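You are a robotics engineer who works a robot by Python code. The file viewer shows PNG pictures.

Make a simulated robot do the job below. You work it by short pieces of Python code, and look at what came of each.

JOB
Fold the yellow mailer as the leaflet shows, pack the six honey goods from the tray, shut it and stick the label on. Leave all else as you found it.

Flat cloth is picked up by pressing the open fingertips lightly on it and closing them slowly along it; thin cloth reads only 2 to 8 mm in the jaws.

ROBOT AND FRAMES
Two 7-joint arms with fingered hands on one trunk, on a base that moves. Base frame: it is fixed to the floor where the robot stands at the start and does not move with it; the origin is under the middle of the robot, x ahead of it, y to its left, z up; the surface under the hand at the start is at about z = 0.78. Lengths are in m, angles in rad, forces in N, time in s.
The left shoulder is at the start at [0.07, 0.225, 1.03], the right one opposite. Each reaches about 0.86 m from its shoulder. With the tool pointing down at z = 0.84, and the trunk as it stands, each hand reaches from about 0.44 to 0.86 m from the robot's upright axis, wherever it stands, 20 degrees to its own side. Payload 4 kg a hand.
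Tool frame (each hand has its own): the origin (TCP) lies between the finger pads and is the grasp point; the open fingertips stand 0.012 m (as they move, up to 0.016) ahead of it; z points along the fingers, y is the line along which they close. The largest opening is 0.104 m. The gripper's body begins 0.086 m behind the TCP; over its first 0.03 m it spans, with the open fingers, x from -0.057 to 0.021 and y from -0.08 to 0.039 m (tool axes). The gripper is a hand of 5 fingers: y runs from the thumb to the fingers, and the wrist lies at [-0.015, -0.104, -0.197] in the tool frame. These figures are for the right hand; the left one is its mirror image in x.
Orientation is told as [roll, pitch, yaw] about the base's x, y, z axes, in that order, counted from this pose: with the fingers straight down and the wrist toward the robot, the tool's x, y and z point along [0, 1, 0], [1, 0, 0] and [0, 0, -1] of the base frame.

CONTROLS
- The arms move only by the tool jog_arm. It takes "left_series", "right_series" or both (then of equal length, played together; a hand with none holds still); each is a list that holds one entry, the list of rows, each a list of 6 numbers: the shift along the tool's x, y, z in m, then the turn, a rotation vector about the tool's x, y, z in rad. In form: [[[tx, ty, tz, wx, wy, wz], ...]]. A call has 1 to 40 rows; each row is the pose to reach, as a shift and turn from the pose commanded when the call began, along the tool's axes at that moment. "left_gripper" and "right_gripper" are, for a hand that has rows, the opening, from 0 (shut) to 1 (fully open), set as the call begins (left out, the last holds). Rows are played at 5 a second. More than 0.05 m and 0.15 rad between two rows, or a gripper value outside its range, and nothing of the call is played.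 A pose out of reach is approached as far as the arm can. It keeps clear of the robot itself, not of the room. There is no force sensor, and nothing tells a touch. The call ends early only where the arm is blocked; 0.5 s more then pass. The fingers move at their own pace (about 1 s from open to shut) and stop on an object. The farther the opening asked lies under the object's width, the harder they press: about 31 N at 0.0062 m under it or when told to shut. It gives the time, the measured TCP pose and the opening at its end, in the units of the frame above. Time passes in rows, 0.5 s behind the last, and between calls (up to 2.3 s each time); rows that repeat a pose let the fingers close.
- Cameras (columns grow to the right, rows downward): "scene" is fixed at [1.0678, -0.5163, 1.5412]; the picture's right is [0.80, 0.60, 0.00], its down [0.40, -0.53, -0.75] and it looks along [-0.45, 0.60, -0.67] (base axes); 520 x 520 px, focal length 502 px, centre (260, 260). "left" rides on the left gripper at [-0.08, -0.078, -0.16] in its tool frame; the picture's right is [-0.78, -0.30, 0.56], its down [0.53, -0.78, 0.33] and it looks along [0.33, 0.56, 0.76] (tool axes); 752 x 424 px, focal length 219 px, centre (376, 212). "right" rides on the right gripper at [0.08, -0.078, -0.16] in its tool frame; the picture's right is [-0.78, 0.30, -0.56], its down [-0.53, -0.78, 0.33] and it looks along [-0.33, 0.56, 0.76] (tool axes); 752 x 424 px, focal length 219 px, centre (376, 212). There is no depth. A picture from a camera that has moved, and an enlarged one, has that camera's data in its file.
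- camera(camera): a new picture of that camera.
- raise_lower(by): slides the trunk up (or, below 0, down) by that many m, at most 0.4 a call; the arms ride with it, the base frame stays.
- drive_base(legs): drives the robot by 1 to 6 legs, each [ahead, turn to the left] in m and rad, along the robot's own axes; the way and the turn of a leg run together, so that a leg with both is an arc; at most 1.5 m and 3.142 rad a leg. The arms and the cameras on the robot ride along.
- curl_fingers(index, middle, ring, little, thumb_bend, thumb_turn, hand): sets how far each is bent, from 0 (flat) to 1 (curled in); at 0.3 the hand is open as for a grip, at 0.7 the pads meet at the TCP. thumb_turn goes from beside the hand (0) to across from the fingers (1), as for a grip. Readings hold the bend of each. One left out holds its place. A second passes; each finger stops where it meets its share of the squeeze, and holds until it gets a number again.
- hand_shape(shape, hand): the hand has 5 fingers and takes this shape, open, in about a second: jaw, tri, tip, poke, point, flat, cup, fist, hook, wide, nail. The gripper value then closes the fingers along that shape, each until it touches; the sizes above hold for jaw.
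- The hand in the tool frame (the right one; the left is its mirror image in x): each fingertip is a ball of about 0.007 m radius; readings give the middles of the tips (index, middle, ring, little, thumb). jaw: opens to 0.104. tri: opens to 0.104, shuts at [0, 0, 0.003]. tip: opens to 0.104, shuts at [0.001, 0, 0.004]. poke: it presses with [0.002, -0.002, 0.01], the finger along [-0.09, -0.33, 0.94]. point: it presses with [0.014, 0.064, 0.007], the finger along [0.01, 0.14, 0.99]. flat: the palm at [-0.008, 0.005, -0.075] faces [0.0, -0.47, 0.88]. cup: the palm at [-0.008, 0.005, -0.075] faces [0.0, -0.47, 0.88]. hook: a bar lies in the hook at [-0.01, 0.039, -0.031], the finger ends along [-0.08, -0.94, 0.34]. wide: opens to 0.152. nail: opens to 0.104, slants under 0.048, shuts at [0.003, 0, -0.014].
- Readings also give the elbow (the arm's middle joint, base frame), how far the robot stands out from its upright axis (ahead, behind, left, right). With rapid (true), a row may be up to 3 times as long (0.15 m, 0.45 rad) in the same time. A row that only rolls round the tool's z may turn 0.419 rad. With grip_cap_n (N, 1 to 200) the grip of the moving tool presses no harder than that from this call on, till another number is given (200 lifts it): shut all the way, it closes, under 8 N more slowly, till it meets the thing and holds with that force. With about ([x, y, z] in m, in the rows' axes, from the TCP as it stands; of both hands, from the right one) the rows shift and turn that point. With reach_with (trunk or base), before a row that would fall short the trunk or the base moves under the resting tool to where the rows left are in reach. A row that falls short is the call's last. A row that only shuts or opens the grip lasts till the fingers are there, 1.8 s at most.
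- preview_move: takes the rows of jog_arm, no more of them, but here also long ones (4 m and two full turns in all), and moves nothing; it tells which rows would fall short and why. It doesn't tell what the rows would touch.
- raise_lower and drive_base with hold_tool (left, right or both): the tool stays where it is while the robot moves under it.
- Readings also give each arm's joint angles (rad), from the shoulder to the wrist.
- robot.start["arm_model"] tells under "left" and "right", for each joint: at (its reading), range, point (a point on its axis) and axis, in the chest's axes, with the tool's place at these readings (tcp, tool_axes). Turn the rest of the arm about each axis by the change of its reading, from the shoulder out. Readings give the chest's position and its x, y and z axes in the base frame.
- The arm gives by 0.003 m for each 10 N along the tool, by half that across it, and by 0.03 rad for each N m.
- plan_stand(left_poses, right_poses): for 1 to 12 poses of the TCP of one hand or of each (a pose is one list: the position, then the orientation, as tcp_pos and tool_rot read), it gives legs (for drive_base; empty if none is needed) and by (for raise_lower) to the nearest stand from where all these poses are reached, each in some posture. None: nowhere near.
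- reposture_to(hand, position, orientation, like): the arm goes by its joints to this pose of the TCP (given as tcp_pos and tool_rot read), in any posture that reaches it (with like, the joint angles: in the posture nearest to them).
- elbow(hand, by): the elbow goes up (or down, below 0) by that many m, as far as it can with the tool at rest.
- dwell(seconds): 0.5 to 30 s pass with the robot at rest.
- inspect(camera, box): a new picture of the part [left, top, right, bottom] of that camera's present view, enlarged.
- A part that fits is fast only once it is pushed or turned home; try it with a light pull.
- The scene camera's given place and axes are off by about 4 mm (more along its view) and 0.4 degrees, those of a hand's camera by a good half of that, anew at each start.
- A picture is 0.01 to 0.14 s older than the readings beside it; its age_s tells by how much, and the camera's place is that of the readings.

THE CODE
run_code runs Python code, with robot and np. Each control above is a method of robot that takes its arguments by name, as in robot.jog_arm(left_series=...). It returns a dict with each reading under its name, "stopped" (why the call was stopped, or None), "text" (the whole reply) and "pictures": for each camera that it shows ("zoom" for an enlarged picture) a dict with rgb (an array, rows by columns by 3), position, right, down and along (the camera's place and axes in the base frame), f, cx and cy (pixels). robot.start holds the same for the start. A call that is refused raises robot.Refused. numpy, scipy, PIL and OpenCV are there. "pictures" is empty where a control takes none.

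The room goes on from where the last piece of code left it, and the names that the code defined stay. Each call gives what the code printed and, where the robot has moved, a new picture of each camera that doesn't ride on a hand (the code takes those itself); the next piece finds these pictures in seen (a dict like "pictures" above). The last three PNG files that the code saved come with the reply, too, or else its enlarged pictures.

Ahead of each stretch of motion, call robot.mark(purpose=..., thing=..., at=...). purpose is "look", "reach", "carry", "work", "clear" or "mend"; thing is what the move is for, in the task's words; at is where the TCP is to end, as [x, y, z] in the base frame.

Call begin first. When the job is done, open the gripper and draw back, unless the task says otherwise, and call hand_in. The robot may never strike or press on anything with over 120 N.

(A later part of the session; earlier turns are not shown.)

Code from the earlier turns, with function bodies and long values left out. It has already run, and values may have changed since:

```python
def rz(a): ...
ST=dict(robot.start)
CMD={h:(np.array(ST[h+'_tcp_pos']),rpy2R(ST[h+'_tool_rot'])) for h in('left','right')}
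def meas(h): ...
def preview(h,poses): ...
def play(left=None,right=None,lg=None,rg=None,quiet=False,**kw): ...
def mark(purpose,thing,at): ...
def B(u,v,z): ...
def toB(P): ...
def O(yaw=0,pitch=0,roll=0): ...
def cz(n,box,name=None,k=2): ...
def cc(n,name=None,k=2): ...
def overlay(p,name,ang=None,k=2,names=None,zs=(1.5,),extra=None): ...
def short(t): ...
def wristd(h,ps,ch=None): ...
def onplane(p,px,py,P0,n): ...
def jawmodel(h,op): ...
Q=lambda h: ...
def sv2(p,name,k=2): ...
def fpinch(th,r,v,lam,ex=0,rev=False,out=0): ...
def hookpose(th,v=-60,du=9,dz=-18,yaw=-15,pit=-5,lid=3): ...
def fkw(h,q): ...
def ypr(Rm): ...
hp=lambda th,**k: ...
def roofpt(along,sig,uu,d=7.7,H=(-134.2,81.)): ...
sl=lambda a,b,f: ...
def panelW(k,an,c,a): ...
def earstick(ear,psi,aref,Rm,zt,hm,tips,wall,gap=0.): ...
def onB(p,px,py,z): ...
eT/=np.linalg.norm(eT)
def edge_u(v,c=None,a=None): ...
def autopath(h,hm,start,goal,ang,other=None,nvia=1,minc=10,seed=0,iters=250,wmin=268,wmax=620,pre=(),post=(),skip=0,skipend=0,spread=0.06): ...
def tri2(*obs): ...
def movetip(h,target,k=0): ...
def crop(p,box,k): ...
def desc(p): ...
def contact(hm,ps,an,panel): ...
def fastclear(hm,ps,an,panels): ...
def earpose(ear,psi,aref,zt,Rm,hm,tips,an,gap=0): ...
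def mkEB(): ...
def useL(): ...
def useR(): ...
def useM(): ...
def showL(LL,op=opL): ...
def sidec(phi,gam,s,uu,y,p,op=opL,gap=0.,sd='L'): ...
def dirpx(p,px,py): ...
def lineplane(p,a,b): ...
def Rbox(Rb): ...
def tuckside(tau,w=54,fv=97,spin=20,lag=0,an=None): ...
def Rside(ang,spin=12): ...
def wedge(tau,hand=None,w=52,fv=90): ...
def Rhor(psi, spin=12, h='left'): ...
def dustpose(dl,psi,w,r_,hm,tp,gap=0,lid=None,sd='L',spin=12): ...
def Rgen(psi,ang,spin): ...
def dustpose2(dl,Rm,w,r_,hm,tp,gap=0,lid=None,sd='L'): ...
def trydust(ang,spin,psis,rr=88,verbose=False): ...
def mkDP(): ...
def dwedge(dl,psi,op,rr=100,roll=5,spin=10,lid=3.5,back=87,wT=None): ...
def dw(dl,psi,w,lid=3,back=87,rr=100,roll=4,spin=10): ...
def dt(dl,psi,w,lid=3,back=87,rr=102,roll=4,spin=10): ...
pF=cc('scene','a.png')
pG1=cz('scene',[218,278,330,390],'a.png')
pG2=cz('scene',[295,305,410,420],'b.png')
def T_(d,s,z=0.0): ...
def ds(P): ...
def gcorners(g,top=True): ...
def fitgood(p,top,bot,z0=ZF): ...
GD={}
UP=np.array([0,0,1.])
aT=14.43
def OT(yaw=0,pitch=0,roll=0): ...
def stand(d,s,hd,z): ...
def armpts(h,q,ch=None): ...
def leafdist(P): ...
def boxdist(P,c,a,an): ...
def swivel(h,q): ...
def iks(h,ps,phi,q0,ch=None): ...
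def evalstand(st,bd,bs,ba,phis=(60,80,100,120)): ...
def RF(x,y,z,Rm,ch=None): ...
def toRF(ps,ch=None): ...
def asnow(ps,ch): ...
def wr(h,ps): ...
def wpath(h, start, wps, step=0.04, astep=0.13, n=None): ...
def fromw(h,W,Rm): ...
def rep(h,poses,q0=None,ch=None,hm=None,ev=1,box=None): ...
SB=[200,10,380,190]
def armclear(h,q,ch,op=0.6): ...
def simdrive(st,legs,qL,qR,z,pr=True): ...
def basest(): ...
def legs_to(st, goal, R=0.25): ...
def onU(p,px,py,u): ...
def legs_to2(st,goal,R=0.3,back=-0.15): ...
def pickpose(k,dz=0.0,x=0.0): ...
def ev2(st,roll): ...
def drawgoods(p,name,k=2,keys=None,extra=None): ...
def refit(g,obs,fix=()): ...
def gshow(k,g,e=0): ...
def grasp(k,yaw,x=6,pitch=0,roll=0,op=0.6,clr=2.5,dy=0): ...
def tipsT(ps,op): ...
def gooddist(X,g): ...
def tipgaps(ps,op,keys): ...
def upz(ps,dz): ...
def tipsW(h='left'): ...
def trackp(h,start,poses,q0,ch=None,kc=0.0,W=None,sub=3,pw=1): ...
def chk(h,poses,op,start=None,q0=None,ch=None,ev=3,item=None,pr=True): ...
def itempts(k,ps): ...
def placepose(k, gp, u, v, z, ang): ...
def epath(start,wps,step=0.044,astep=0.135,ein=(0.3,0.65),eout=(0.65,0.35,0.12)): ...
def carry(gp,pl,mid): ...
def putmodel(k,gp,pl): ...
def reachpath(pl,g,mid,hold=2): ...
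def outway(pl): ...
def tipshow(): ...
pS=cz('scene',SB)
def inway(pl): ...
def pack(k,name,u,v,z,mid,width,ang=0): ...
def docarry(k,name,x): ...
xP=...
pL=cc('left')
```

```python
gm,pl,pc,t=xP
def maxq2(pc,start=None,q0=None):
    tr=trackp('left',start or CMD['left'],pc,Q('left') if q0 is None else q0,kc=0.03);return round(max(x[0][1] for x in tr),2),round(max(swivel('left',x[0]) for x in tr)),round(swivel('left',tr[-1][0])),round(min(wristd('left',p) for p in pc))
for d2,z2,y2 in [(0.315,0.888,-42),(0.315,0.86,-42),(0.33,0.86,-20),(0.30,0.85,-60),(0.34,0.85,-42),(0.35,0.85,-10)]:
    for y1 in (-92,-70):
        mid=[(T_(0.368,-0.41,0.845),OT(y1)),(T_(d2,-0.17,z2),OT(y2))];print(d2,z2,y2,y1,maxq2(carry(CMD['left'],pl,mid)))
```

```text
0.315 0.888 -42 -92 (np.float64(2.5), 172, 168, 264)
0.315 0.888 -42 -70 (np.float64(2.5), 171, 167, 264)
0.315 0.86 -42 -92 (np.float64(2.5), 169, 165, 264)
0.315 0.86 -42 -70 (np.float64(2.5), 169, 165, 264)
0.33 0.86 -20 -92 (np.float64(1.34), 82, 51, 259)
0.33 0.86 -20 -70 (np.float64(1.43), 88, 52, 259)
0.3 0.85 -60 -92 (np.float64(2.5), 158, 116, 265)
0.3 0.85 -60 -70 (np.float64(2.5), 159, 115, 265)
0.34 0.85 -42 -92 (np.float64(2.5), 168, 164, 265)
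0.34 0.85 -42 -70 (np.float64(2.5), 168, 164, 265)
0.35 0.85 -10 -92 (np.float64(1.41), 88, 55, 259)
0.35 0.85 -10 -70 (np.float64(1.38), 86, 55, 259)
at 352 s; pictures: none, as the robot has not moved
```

```python
def inway(pl):
    b=toB(pl[0]);Rp=pl[1];W=[(B(-14,-255,112),rz(-14)@Rp),(B(-28,-150,114),rz(-4)@Rp)]
    return W+[(B(b[0]-12,b[1]-8,max(108,b[2]+50)),Rp),upz(pl,0.035),pl]
for d2,s2,z2,y2 in [(0.33,-0.17,0.86,-20),(0.33,-0.22,0.86,-20),(0.34,-0.25,0.86,-25),(0.34,-0.25,0.88,-15),(0.33,-0.2,0.88,-10),(0.34,-0.3,0.86,-30),(0.35,-0.3,0.86,-15)]:
    for y1 in (-92,-75):
        mid=[(T_(0.368,-0.43,0.85),OT(y1)),(T_(d2,s2,z2),OT(y2))];pc=carry(CMD['left'],pl,mid);print(d2,s2,z2,y2,y1,maxq2(pc),len(pc))
```

```text
0.33 -0.17 0.86 -20 -92 (np.float64(1.61), 100, 52, 261) 28
0.33 -0.17 0.86 -20 -75 (np.float64(1.43), 89, 58, 261) 28
0.33 -0.22 0.86 -20 -92 (np.float64(1.31), 81, 53, 255) 29
0.33 -0.22 0.86 -20 -75 (np.float64(1.31), 80, 53, 255) 29
0.34 -0.25 0.86 -25 -92 (np.float64(1.31), 80, 52, 255) 29
0.34 -0.25 0.86 -25 -75 (np.float64(1.31), 80, 53, 255) 29
0.34 -0.25 0.88 -15 -92 (np.float64(1.35), 81, 51, 251) 31
0.34 -0.25 0.88 -15 -75 (np.float64(1.34), 80, 52, 251) 31
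0.33 -0.2 0.88 -10 -92 (np.float64(1.34), 80, 52, 254) 30
0.33 -0.2 0.88 -10 -75 (np.float64(1.32), 80, 52, 254) 30
0.34 -0.3 0.86 -30 -92 (np.float64(1.41), 86, 52, 249) 30
0.34 -0.3 0.86 -30 -75 (np.float64(1.42), 87, 52, 250) 30
0.35 -0.3 0.86 -15 -92 (np.float64(1.27), 79, 53, 246) 32
0.35 -0.3 0.86 -15 -75 (np.float64(1.27), 79, 53, 247) 32
at 352 s; pictures: none, as the robot has not moved
```

```python
for m2,m3 in [((0.36,-0.25,0.865,-28),(0.315,-0.09,0.885,-8)),((0.35,-0.25,0.86,-35),(0.30,-0.09,0.88,-12)),((0.35,-0.25,0.85,-40),(0.295,-0.10,0.87,-12)),((0.35,-0.25,0.85,-45),(0.30,-0.11,0.86,-15))]:
    mid=[(T_(0.368,-0.43,0.845),OT(-88))]+[(T_(*m_[:3]),OT(m_[3])) for m_ in (m2,m3)];pc=carry(CMD['left'],pl,mid);print(m2,m3,maxq2(pc),len(pc))
    chk('left',pc,0.55,item=itempts('Pain',gm),pr=False)
```

```text
(0.36, -0.25, 0.865, -28) (0.315, -0.09, 0.885, -8) (np.float64(1.38), 83, 49, 266) 29
n 29 worst: e2.4 wd 266..521 leaf100 armbox77 armtable114 hand19(@19) m0.10 q [-0.73  0.59  1.4   1.5   1.17 -1.26 -0.53] sw49
(0.35, -0.25, 0.86, -35) (0.3, -0.09, 0.88, -12) (np.float64(1.43), 88, 39, 265) 28
n 28 worst: e3.0 wd 265..521 leaf102 armbox70 armtable79 hand19(@18) m0.10 q [-0.59  0.57  1.45  1.5   1.06 -1.37 -0.59] sw39
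(0.35, -0.25, 0.85, -40) (0.295, -0.1, 0.87, -12) (np.float64(2.07), 110, 54, 263) 28
n 28 worst: e8.8 wd 263..521 leaf103 armbox76 armtable114 hand17(@17) m0.00 q [-0.8   0.6   1.37  1.5   1.23 -1.2  -0.51] sw54
(0.35, -0.25, 0.85, -45) (0.3, -0.11, 0.86, -15) (np.float64(2.49), 158, 154, 264) 27
n 27 worst: e5.0 wd 264..521 leaf103 armbox77 armtable114 hand19(@17) m0.08 q [ 0.78  2.12 -1.96  1.5   0.59  0.34  1.33] sw154
at 352 s; pictures: none, as the robot has not moved
```

```python
def inway(pl,ro=0):
    b=toB(pl[0]);Rp=pl[1];W=[(B(-20,-250,114),O(-10,0,ro)),(B(-28,-150,116),O(-4,0,ro*0.4))]
    return W+[(B(b[0]-12,b[1]-8,max(108,b[2]+50)),Rp),upz(pl,0.035),pl]
def carry(gp,pl,mid,ro=-8): return epath(gp,[upz(gp,0.03)]+mid+inway(pl,ro))
for m2,m3,ro in [((0.37,-0.27,0.875,-22,-5),(0.315,-0.10,0.89,-6,-10),-8),((0.37,-0.27,0.875,-22,0),(0.32,-0.10,0.89,-5,0),0),((0.37,-0.27,0.875,-30,-10),(0.31,-0.10,0.89,-8,-12),-8),((0.38,-0.28,0.88,-15,-8),(0.315,-0.11,0.893,-6,-10),-8)]:
    mid=[(T_(0.372,-0.43,0.85),OT(-80))]+[(T_(*m_[:3]),OT(m_[3],0,m_[4])) for m_ in (m2,m3)];pc=carry(CMD['left'],pl,mid,ro);print(m2,m3,maxq2(pc),len(pc))
    chk('left',pc,0.55,item=itempts('Pain',gm),pr=False)
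```

```text
(0.37, -0.27, 0.875, -22, -5) (0.315, -0.1, 0.89, -6, -10) (np.float64(1.35), 82, 52, 277) 31
n 31 worst: e2.2 wd 277..521 leaf85 armbox75 armtable114 hand18(@21) m0.14 q [-0.77  0.6   1.38  1.5   1.2  -1.23 -0.52] sw52
(0.37, -0.27, 0.875, -22, 0) (0.32, -0.1, 0.89, -5, 0) (np.float64(1.43), 86, 51, 255) 31
n 31 worst: e3.6 wd 255..521 leaf80 armbox78 armtable114 hand21(@22) m0.06 q [-0.75  0.59  1.39  1.5   1.19 -1.24 -0.52] sw51
(0.37, -0.27, 0.875, -30, -10) (0.31, -0.1, 0.89, -8, -12) (np.float64(1.3), 79, 52, 278) 30
n 30 worst: e6.0 wd 278..521 leaf89 armbox77 armtable114 hand18(@20) m0.14 q [-0.77  0.6   1.38  1.5   1.2  -1.22 -0.52] sw52
(0.38, -0.28, 0.88, -15, -8) (0.315, -0.11, 0.893, -6, -10) (np.float64(1.31), 78, 51, 275) 32
n 32 worst: e1.9 wd 275..521 leaf84 armbox73 armtable114 hand17(@22) m0.13 q [-0.76  0.6   1.39  1.5   1.19 -1.23 -0.52] sw51
at 352 s; pictures: none, as the robot has not moved
```

```python
MID=[(T_(0.37,-0.27,0.875),OT(-22,0,-5)),(T_(0.315,-0.10,0.89),OT(-6,0,-10))]
pc=carry(CMD['left'],pl,[(T_(0.372,-0.43,0.85),OT(-80))]+MID)
t=preview('left',pc);print(short(t))
docarry('Pain',"Pain d'epices (honey goods)",(gm,pl,pc,t));print(swivel('left',Q('left')))
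```

```text
every row is in reach
left tcp [0.3298 0.6545 0.7977] rpy [-0.2 -0.2 24.5] err mm [ 1.3  0.8 -1. ] deg [-0.1 -0.3 -0.3] gap 0.0494 q [-0.72  0.59  1.4   1.5   1.17 -1.26 -0.53]
item at [ 3.5 38.1  3.5]
48.94848324514248
at 359 s; pictures: scene
```

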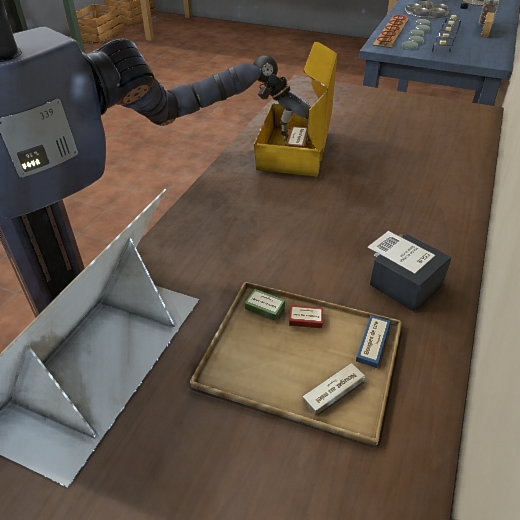

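```python
pL=cc('left');drawgoods(pL,'a.png',keys=['Miel','Pain']);pS=cz('scene',SB);overlay(pS,'b.png')
```

```text
at 359 s; pictures: a.png, b.png
```

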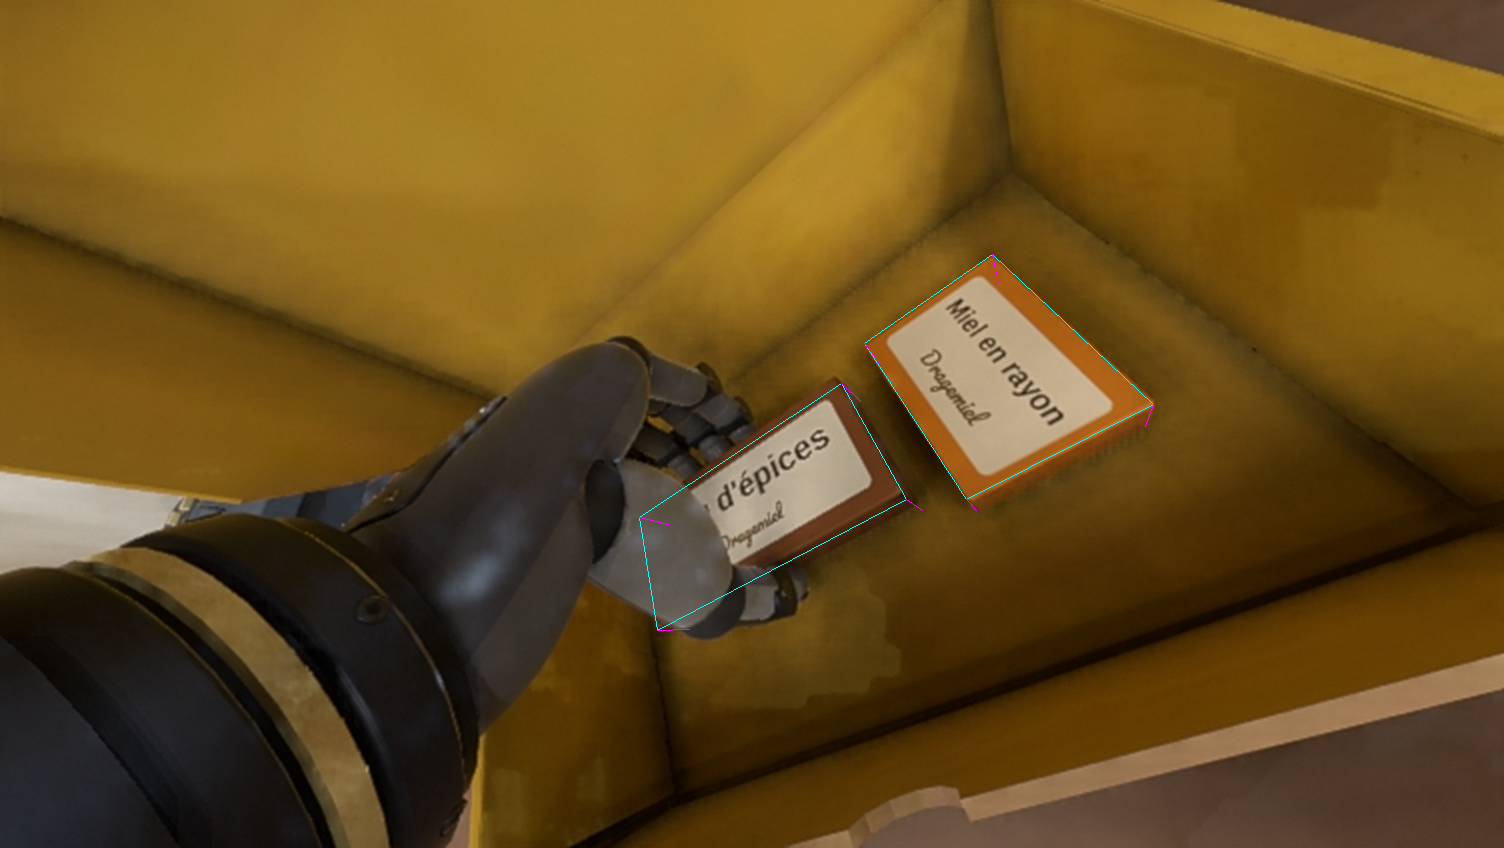

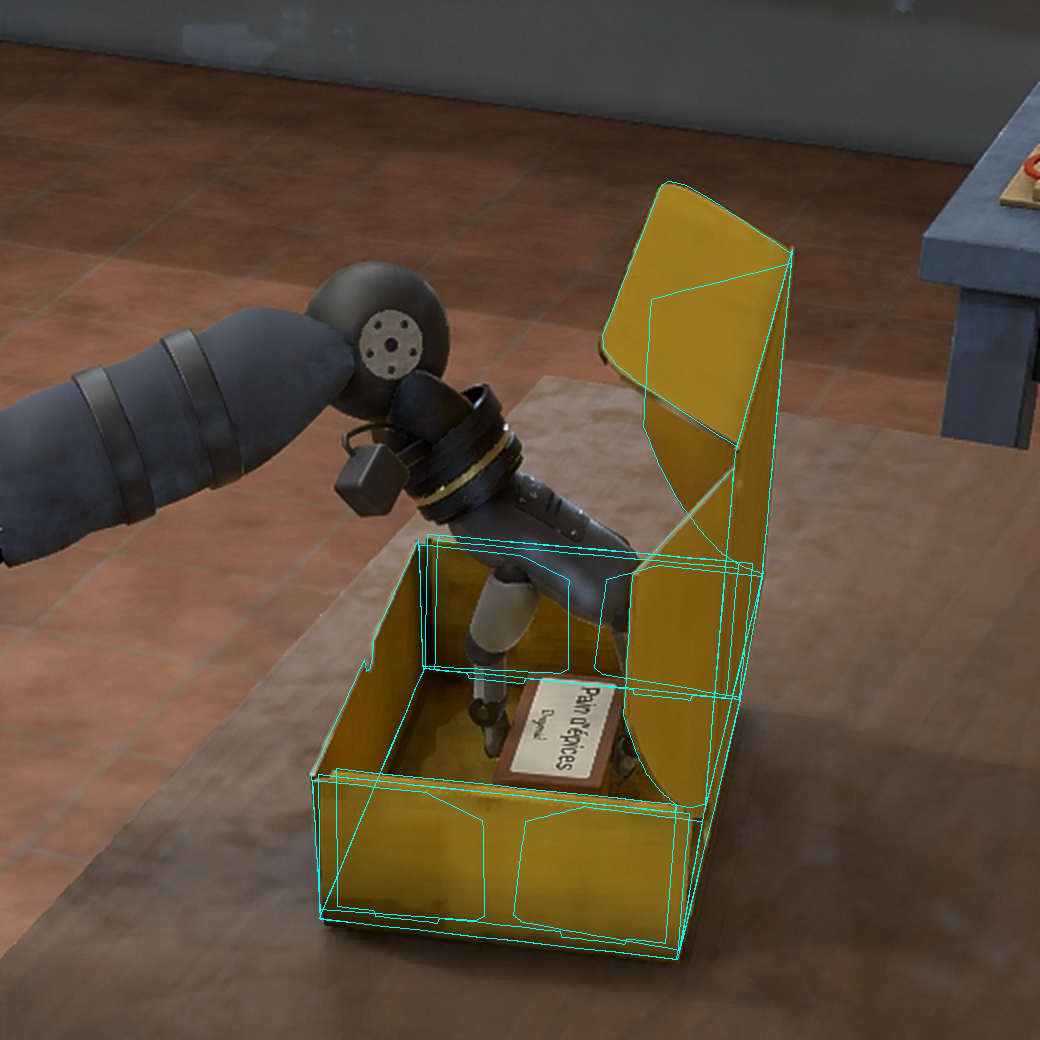

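```python
for p,px,z in [(pG1,(430,128),0.0055),(pG1,(800,218),0.0055),(pG1,(1030,280),0.0055),(pG1,(430,88),0.014),(pG1,(800,185),0.014),(pG2,(886,400),0.013),(pG2,(855,570),0.013),(pG2,(922,220),0.013)]:
    print(px,ds(onplane(p,*px,np.array([0,0,0.7802+z]),UP)).round(4))
for k in ('Savon','Pastilles'): GD[k]['c']=GD[k]['c']-eT*0.001
for k in ('Savon','Pastilles','Bougies'): print(k,ds(gcorners(GD[k])).round(4).tolist())
gS=grasp('Savon',GD['Savon']['a']-aT-90,x=7,op=0.6,clr=2.5,dy=6.5);print(tipsT(gS,0.6).round(1).tolist(),tipgaps(gS,0.6,['Savon','Pastilles']))
def outway(pl):
    b=toB(pl[0]);Rp=pl[1]
    return [upz(pl,0.028),(B(b[0]-12,b[1]-8,max(102,b[2]+48)),Rp),(B(-28,-150,110),O(-4,0,-3)),(B(-20,-250,110),O(-10,0,-8))]
pa=reachpath(CMD['left'],gS,[(T_(0.315,-0.11,0.885),OT(-14,0,-10)),(T_(0.352,-0.28,0.865),OT(-55,0,-4))])
chk('left',pa,0.6,pr=False);print(maxq2(pa));t=preview('left',pa);print(short(t))
```

```text
(430, 128) [ 0.3358 -0.3545]
(800, 218) [ 0.4214 -0.3494]
(1030, 280) [ 0.4735 -0.348 ]
(430, 88) [ 0.3342 -0.3507]
(800, 185) [ 0.4204 -0.3478]
(886, 400) [ 0.6132 -0.409 ]
(855, 570) [ 0.6159 -0.4531]
(922, 220) [ 0.6108 -0.3584]
Savon [[0.3891, -0.3771], [0.32, -0.3713], [0.3163, -0.4148], [0.3854, -0.4207]]
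Pastilles [[0.4651, -0.3673], [0.4032, -0.3846], [0.4139, -0.4227], [0.4758, -0.4054]]
Bougies [[0.5948, -0.4561], [0.5951, -0.3472], [0.5559, -0.3471], [0.5556, -0.456]]
[[336.0, -439.4, 10.5], [352.9, -440.9, 9.5], [369.8, -443.3, 13.5], [384.8, -443.6, 29.7], [348.5, -362.8, 11.5]] {'Savon': [16.0, 16.0, 17.0, 19.0, 4.0], 'Pastilles': [73.0, 57.0, 42.0, 32.0, 52.0]}
n 28 worst: e0.5 wd 278..496 leaf114 armbox57 armtable90 hand17(@8) m0.14 q [ 0.61  0.66 -0.57  1.68  1.3  -1.36 -0.72] sw50
(np.float64(1.02), 59, 50, 278)
every row is in reach
at 359 s; pictures: scene
```

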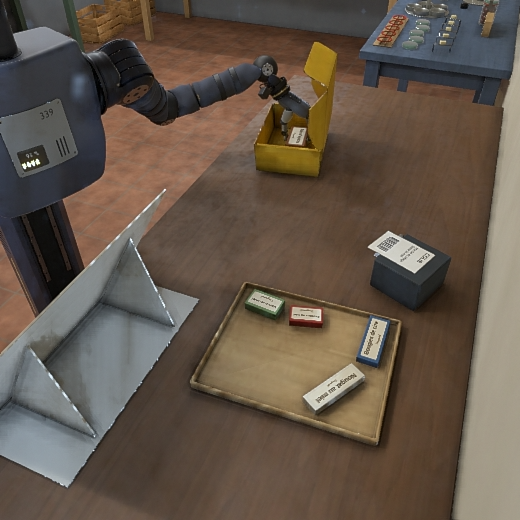

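```python
mark('reach','Savon au miel (honey goods)',gS[0]);r=play(left=pa,lg=0.6);tipshow()
```

```text
left tcp [0.649  0.0404 0.7996] rpy [  0.5  -0.1 -80.3] err mm [0.8 0.7 0.4] deg [ 0.  -0.5  0.1] gap 0.0625 q [ 0.61  0.67 -0.57  1.67  1.3  -1.35 -0.73]
[[337.5, -439.4, 10.4], [353.6, -440.5, 10.2], [369.4, -442.3, 13.7], [385.7, -444.9, 26.9], [349.4, -362.2, 11.0]]
at 366 s; pictures: scene
```

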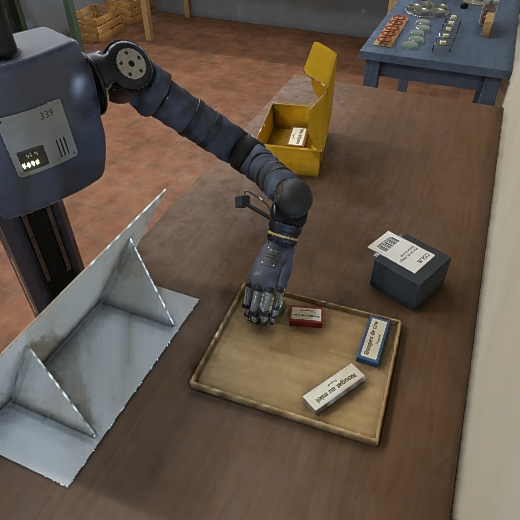

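```python
pL=cc('left');drawgoods(pL,'a.png');pS=cz('scene',[215,260,345,390]);drawgoods(pS,'b.png')
```

```text
at 366 s; pictures: a.png, b.png
```

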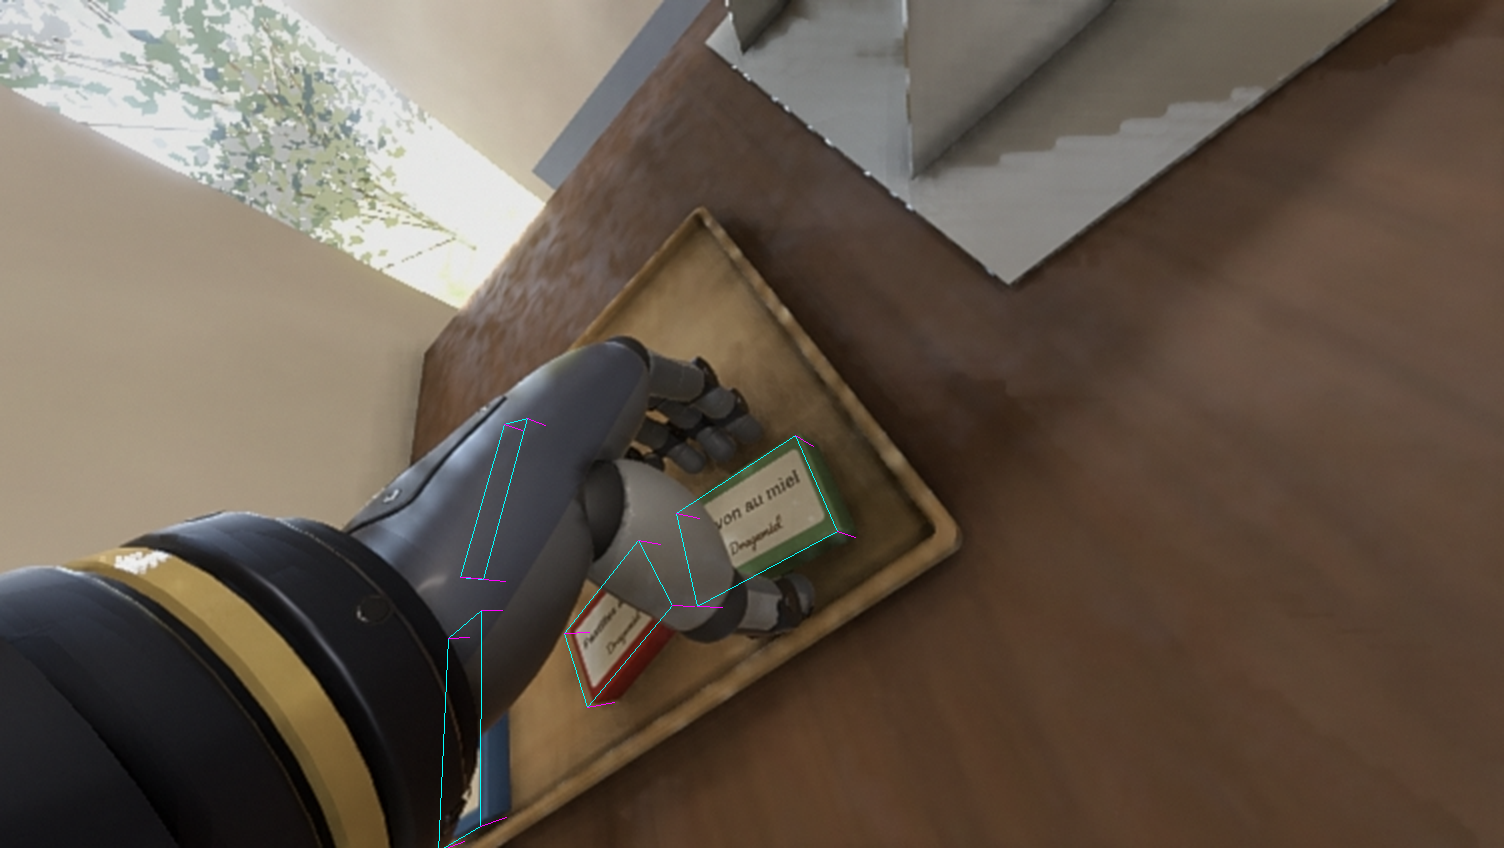

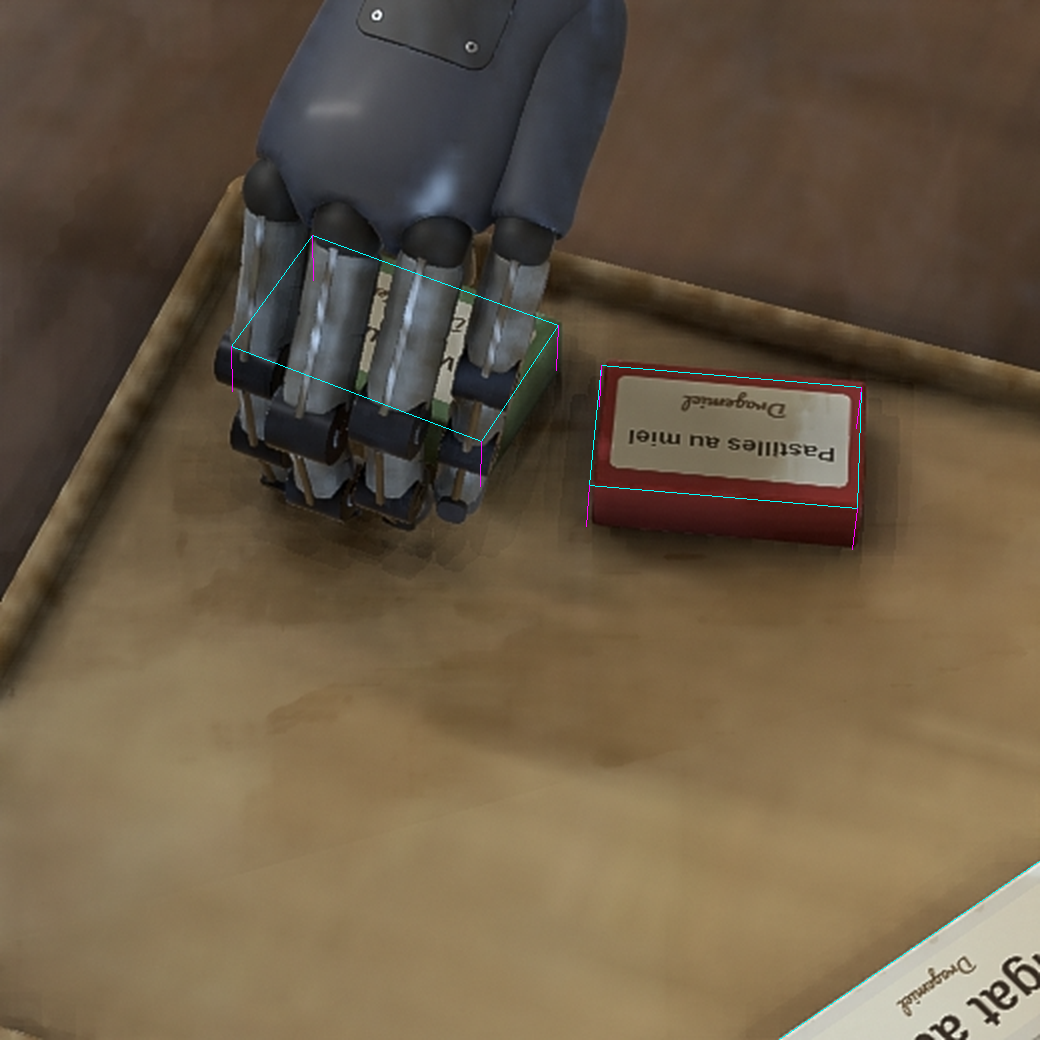

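```python
def topz(k): return (GD[k]['z0']-0.7802)*1000+GD[k]['H']
print(topz('Miel'),topz('Pain'))
xS=pack('Savon','Savon au miel (honey goods)',3,-63,topz('Miel')+1.5,[(T_(0.36,-0.29,0.868),OT(-45,0,-5)),(T_(0.318,-0.12,0.89),OT(-6,0,-10))],44)
print(maxq2(xS[2]))
```

```text
21.601869030700943 23.890417535002847
left tcp [0.6489 0.0402 0.7998] rpy [  0.5  -0.1 -80.2] err mm [0.7 0.5 0.6] deg [ 0.  -0.5  0.2] gap 0.038 q [ 0.61  0.67 -0.57  1.67  1.3  -1.35 -0.73]
[[337.7, -427.2, 10.3], [354.5, -428.6, 11.1], [371.7, -428.6, 14.5], [387.0, -428.1, 26.3], [347.9, -372.5, 11.4]]
n 25 worst: e1.4 wd 275..454 leaf107 armbox68 armtable96 hand18(@18) m0.13 q [-0.76  0.48  1.29  1.91  1.05 -1.28 -0.19] sw52
every row is in reach
(np.float64(1.21), 72, 52, 275)
at 367 s; pictures: scene
```

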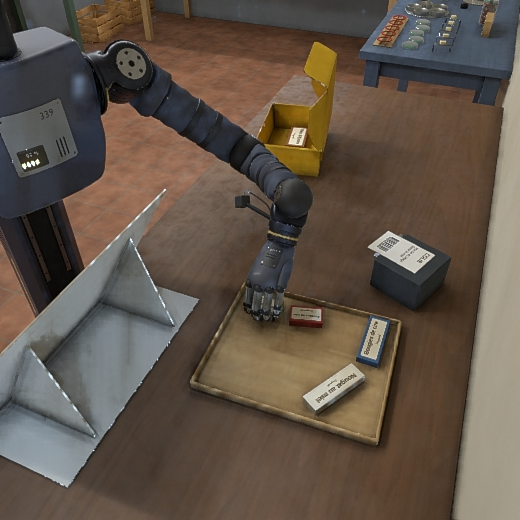

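```python
pL=cc('left');drawgoods(pL,'a.png')
```

```text
at 367 s; pictures: a.png
```

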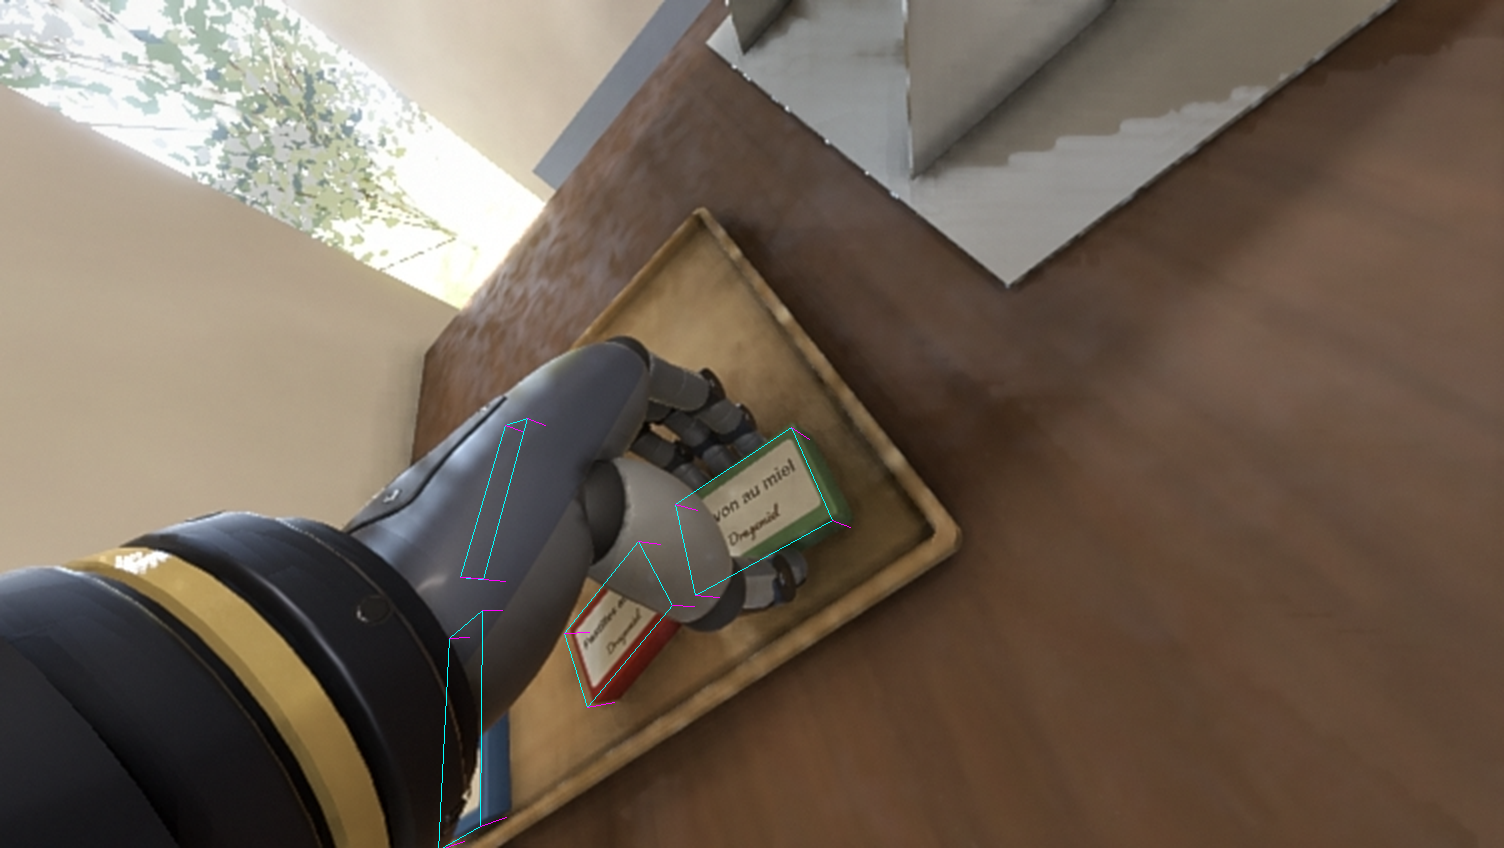

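```python
docarry('Savon','Savon au miel (honey goods)',xS)
```

```text
left tcp [0.3724 0.5603 0.8168] rpy [-0.1 -0.1 24.8] err mm [-0.1  1.5 -0.6] deg [-0.  -0.1  0. ] gap 0.0375 q [-0.75  0.48  1.29  1.9   1.05 -1.28 -0.2 ]
item at [  3.5 -61.6  22.5]
at 373 s; pictures: scene
```

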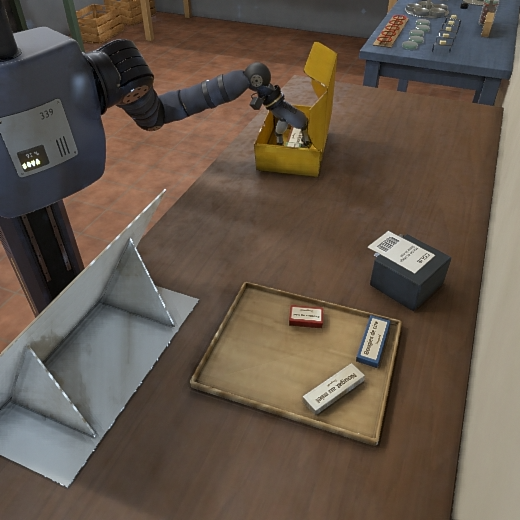

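```python
pL=cc('left');drawgoods(pL,'a.png',keys=['Miel','Pain','Savon'])
gB=grasp('Bougies',GD['Bougies']['a']-aT+90,x=5,op=0.52,clr=2.0,dy=-4.5);print(tipsT(gB,0.52).round(1).tolist(),tipgaps(gB,0.52,['Bougies','Nougat','Pastilles']))
pa=reachpath(CMD['left'],gB,[(T_(0.33,-0.13,0.885),OT(-10,0,-8)),(T_(0.47,-0.32,0.865),OT(-4,0,-3))])
chk('left',pa,0.52,pr=False);print(maxq2(pa));t=preview('left',pa);print(short(t))
# dispenser outline
for px,z in [((742,572),0),((829,620),0),((890,570),0),((838,570),0.075),((902,520),0.075),((752,520),0.075),((736,495),0.078),((778,462),0.078)]: print(px,ds(onplane(pF,*px,np.array([0,0,0.7802+z]),UP)).round(3))
print([ds(p[0]).round(3).tolist() for p in pa[12::2]])
```

```text
[[604.9, -412.7, 10.0], [604.9, -395.7, 9.0], [605.9, -378.7, 13.0], [605.4, -363.7, 28.6], [535.8, -406.5, 11.0]] {'Bougies': [3.0, 3.0, 4.0, 12.0, 13.0], 'Nougat': [74.0, 88.0, 103.0, 117.0, 63.0], 'Pastilles': [122.0, 122.0, 126.0, 130.0, 53.0]}
n 24 worst: e0.9 wd 275..576 leaf151 armbox61 armtable103 hand19(@5) m0.13 q [ 0.94  0.33 -0.64  1.04  0.27 -1.26  0.75] sw41
(np.float64(1.04), 60, 41, 275)
every row is in reach
(742, 572) [ 0.537 -0.247]
(829, 620) [ 0.634 -0.282]
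(890, 570) [ 0.681 -0.185]
(838, 570) [ 0.628 -0.289]
(902, 520) [ 0.676 -0.191]
(752, 520) [ 0.536 -0.249]
(736, 495) [ 0.513 -0.22 ]
(778, 462) [ 0.542 -0.149]
[[0.342, -0.144], [0.391, -0.215], [0.44, -0.286], [0.499, -0.347], [0.564, -0.401], [0.571, -0.407]]
at 373 s; pictures: scene, a.png
```

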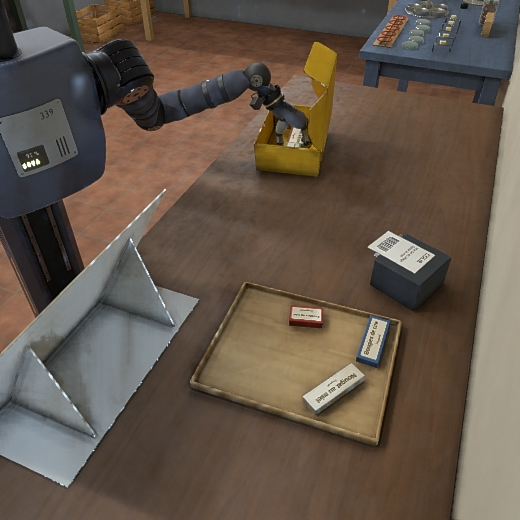

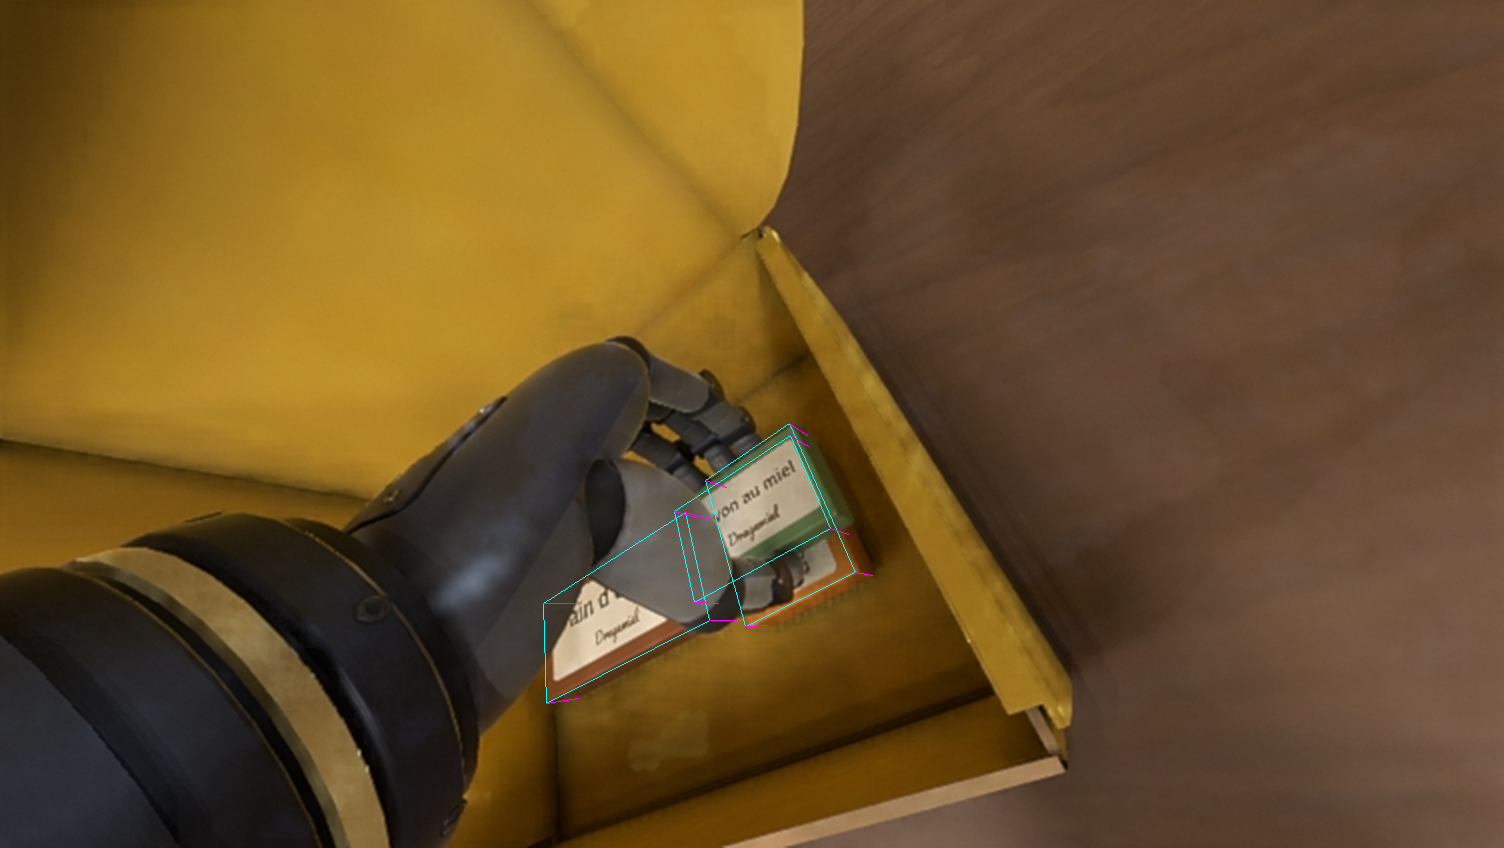

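```python
gB=grasp('Bougies',GD['Bougies']['a']-aT+90,x=5,op=0.52,clr=2.0,dy=-5.5)
MIDB=[(T_(0.325,-0.13,0.885),OT(-10,0,-8)),(T_(0.44,-0.35,0.865),OT(-4,0,-3))]
pa=reachpath(CMD['left'],gB,MIDB)
LAB=np.array([T_(d_,s_,0.858) for d_,s_ in[(0.513,-0.22),(0.542,-0.149),(0.537,-0.247),(0.58,-0.265),(0.63,-0.285)]])
def labgap(ps,op=0.52,item=None):
    hm_=jawmodel('left',op);P=hm_[1] if item is None else np.r_[hm_[1],item];r_=np.r_[hm_[2],np.zeros(len(P)-len(hm_[2]))]
    return round(min((np.linalg.norm((p[0]+P@p[1].T/1000)[:,None]-LAB,axis=-1)*1000-r_[:,None]).min() for p in ps))
chk('left',pa,0.52,pr=False);print(labgap(pa));t=preview('left',pa);print(short(t))
if t.startswith('every') and labgap(pa)>40:
    mark('reach','Bougies de cire (honey goods)',gB[0]);r=play(left=pa,lg=0.52);tipshow()
```

```text
n 25 worst: e0.9 wd 274..575 leaf109 armbox56 armtable94 hand19(@5) m0.13 q [ 0.94  0.33 -0.64  1.05  0.27 -1.26  0.75] sw41
70
every row is in reach
left tcp [0.8688 0.091  0.801 ] rpy [ 0.  -0.4 14.2] err mm [ 1.8 -0.2  2.3] deg [ 0.1 -0.4 -0.1] gap 0.0535 q [ 0.94  0.33 -0.65  1.03  0.28 -1.25  0.75]
[[605.5, -412.5, 11.0], [604.8, -396.7, 11.9], [606.5, -380.4, 15.6], [608.7, -364.1, 28.3], [536.3, -407.2, 11.7]]
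at 379 s; pictures: scene
```

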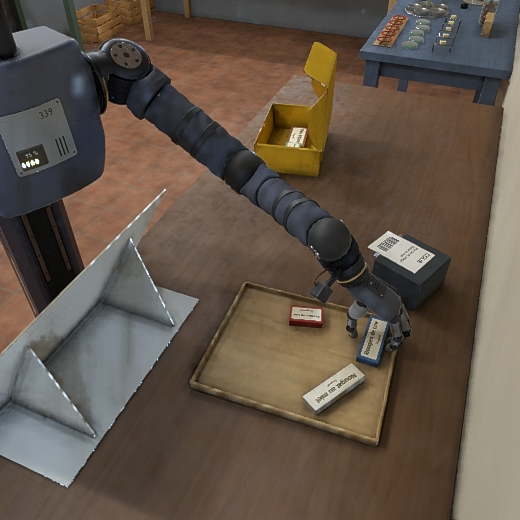

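```python
pL=cc('left');drawgoods(pL,'a.png');pS=cz('scene',[310,280,430,400]);drawgoods(pS,'b.png')
```

```text
at 379 s; pictures: a.png, b.png
```

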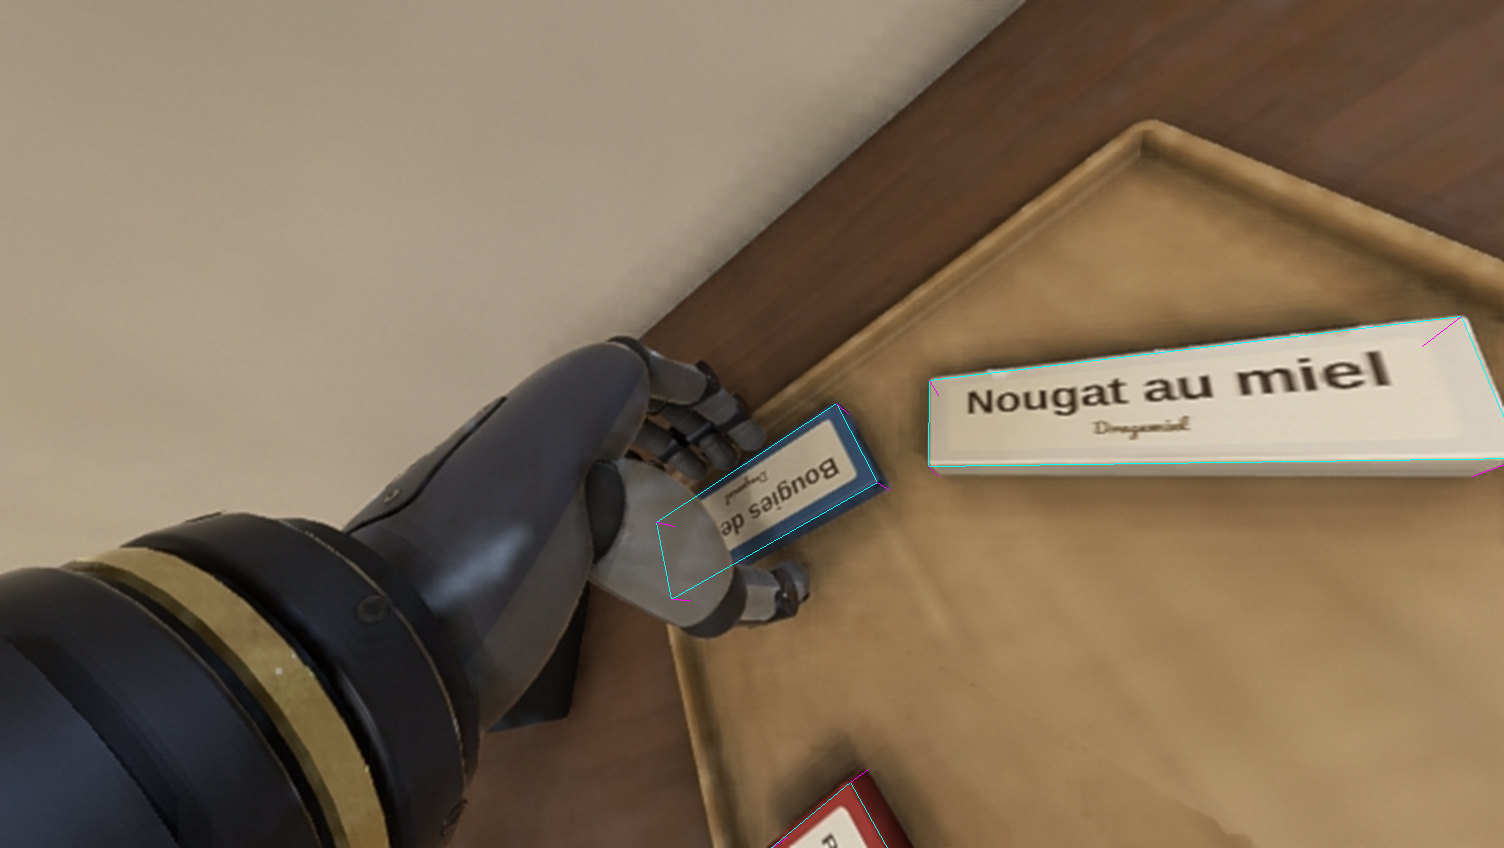

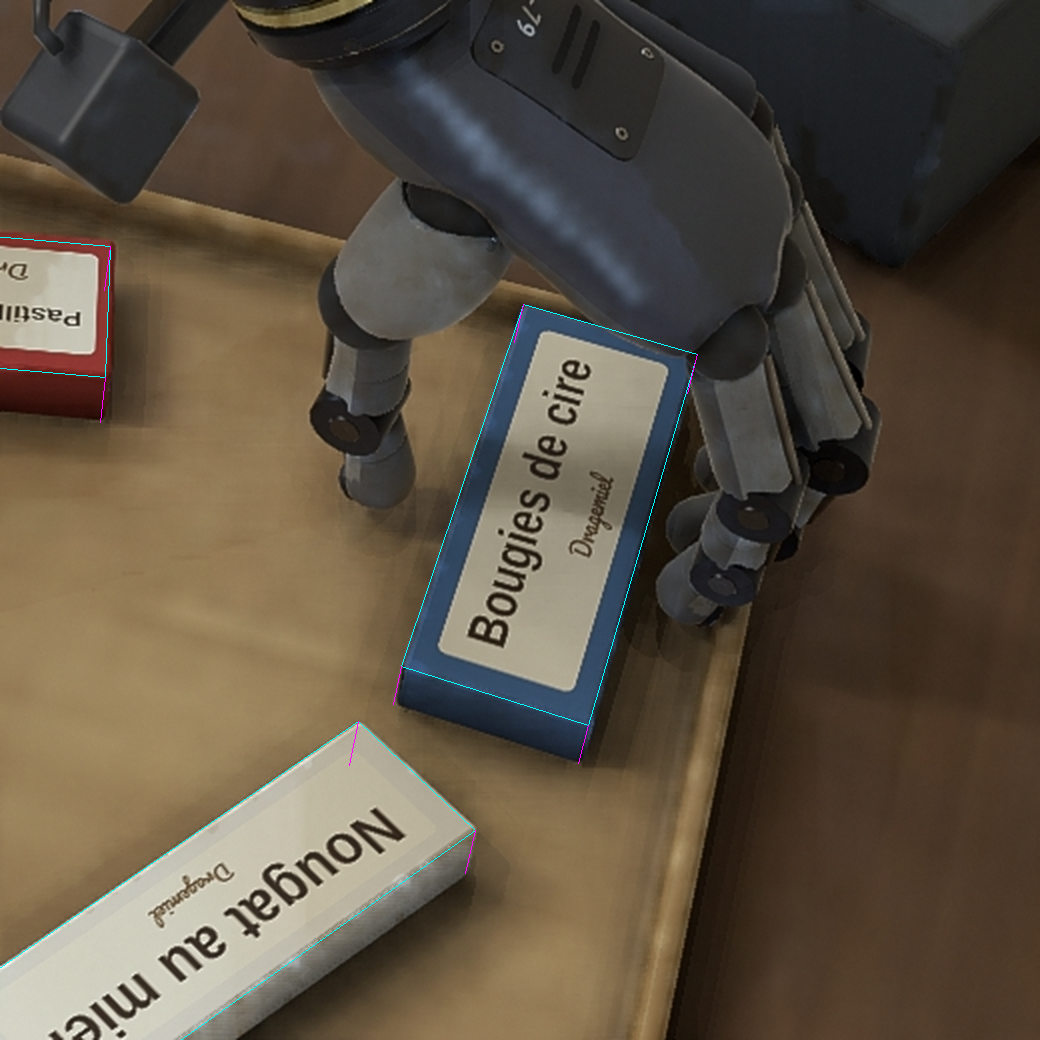

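```python
def pack(k,name,u,v,z,mid,width,ang=0,sink=0):
    p=upz(CMD['left'],-sink/1000)
    mark('reach',name,p[0]);r=play(left=[p]*(4 if sink else 1),lg=0.0,grip_cap_n=14);tipshow()
    gap=ST['left_finger_gap']*1000
    if not width-9<gap<width+3: print('unexpected width',gap);return None
    gm=(meas('left')[0],CMD['left'][1]);X=tipsW();yv=OT(np.degrees(np.arctan2(gm[1][1,1],gm[1][0,1]))-aT)[:,1]
    midp=(X[4]+X[:2].mean(0))/2;GD[k]['c']=GD[k]['c']+yv[:2]*((midp[:2]-GD[k]['c'])@yv[:2])
    pl=placepose(k,gm,u,v,z,ang);pc=carry(CMD['left'],pl,mid)
    chk('left',pc,width/104,item=itempts(k,gm),pr=False);t=preview('left',pc);print(short(t),maxq2(pc),labgap(pc,0.4,itempts(k,gm)))
    return gm,pl,pc,t
xB=pack('Bougies','Bougies de cire (honey goods)',2,38,topz('Pain')+1.2,[(T_(0.44,-0.35,0.865),OT(-4,0,-3)),(T_(0.325,-0.13,0.888),OT(-6,0,-10))],39,sink=2.5)
```

```text
left tcp [0.8706 0.0904 0.7977] rpy [-0.1 -0.3 14.4] err mm [ 3.6 -0.8  1.5] deg [-0.  -0.3  0.1] gap 0.0338 q [ 0.94  0.33 -0.65  1.03  0.28 -1.24  0.75]
[[595.3, -413.7, 8.3], [595.0, -397.8, 8.9], [594.0, -381.2, 11.1], [592.7, -364.9, 24.6], [542.9, -407.7, 8.9]]
n 25 worst: e1.1 wd 274..573 leaf110 armbox56 armtable92 hand18(@15) m0.13 q [-0.73  0.6   1.42  1.53  1.16 -1.3  -0.5 ] sw48
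every row is in reach (np.float64(1.06), 63, 48, 274) 70
at 380 s; pictures: scene
```

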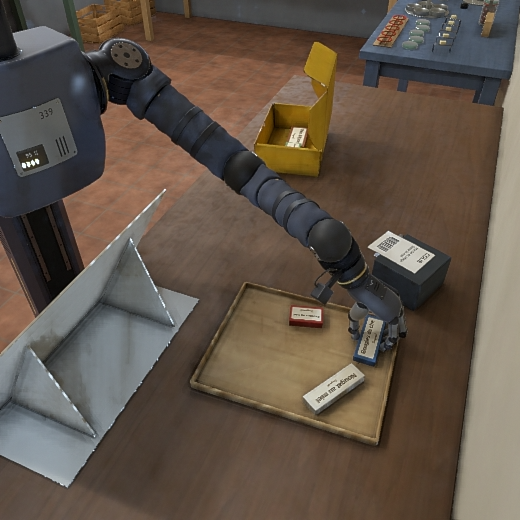

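```python
pS=cz('scene',[310,280,430,400]);drawgoods(pS,'b.png')
```

```text
at 380 s; pictures: b.png
```

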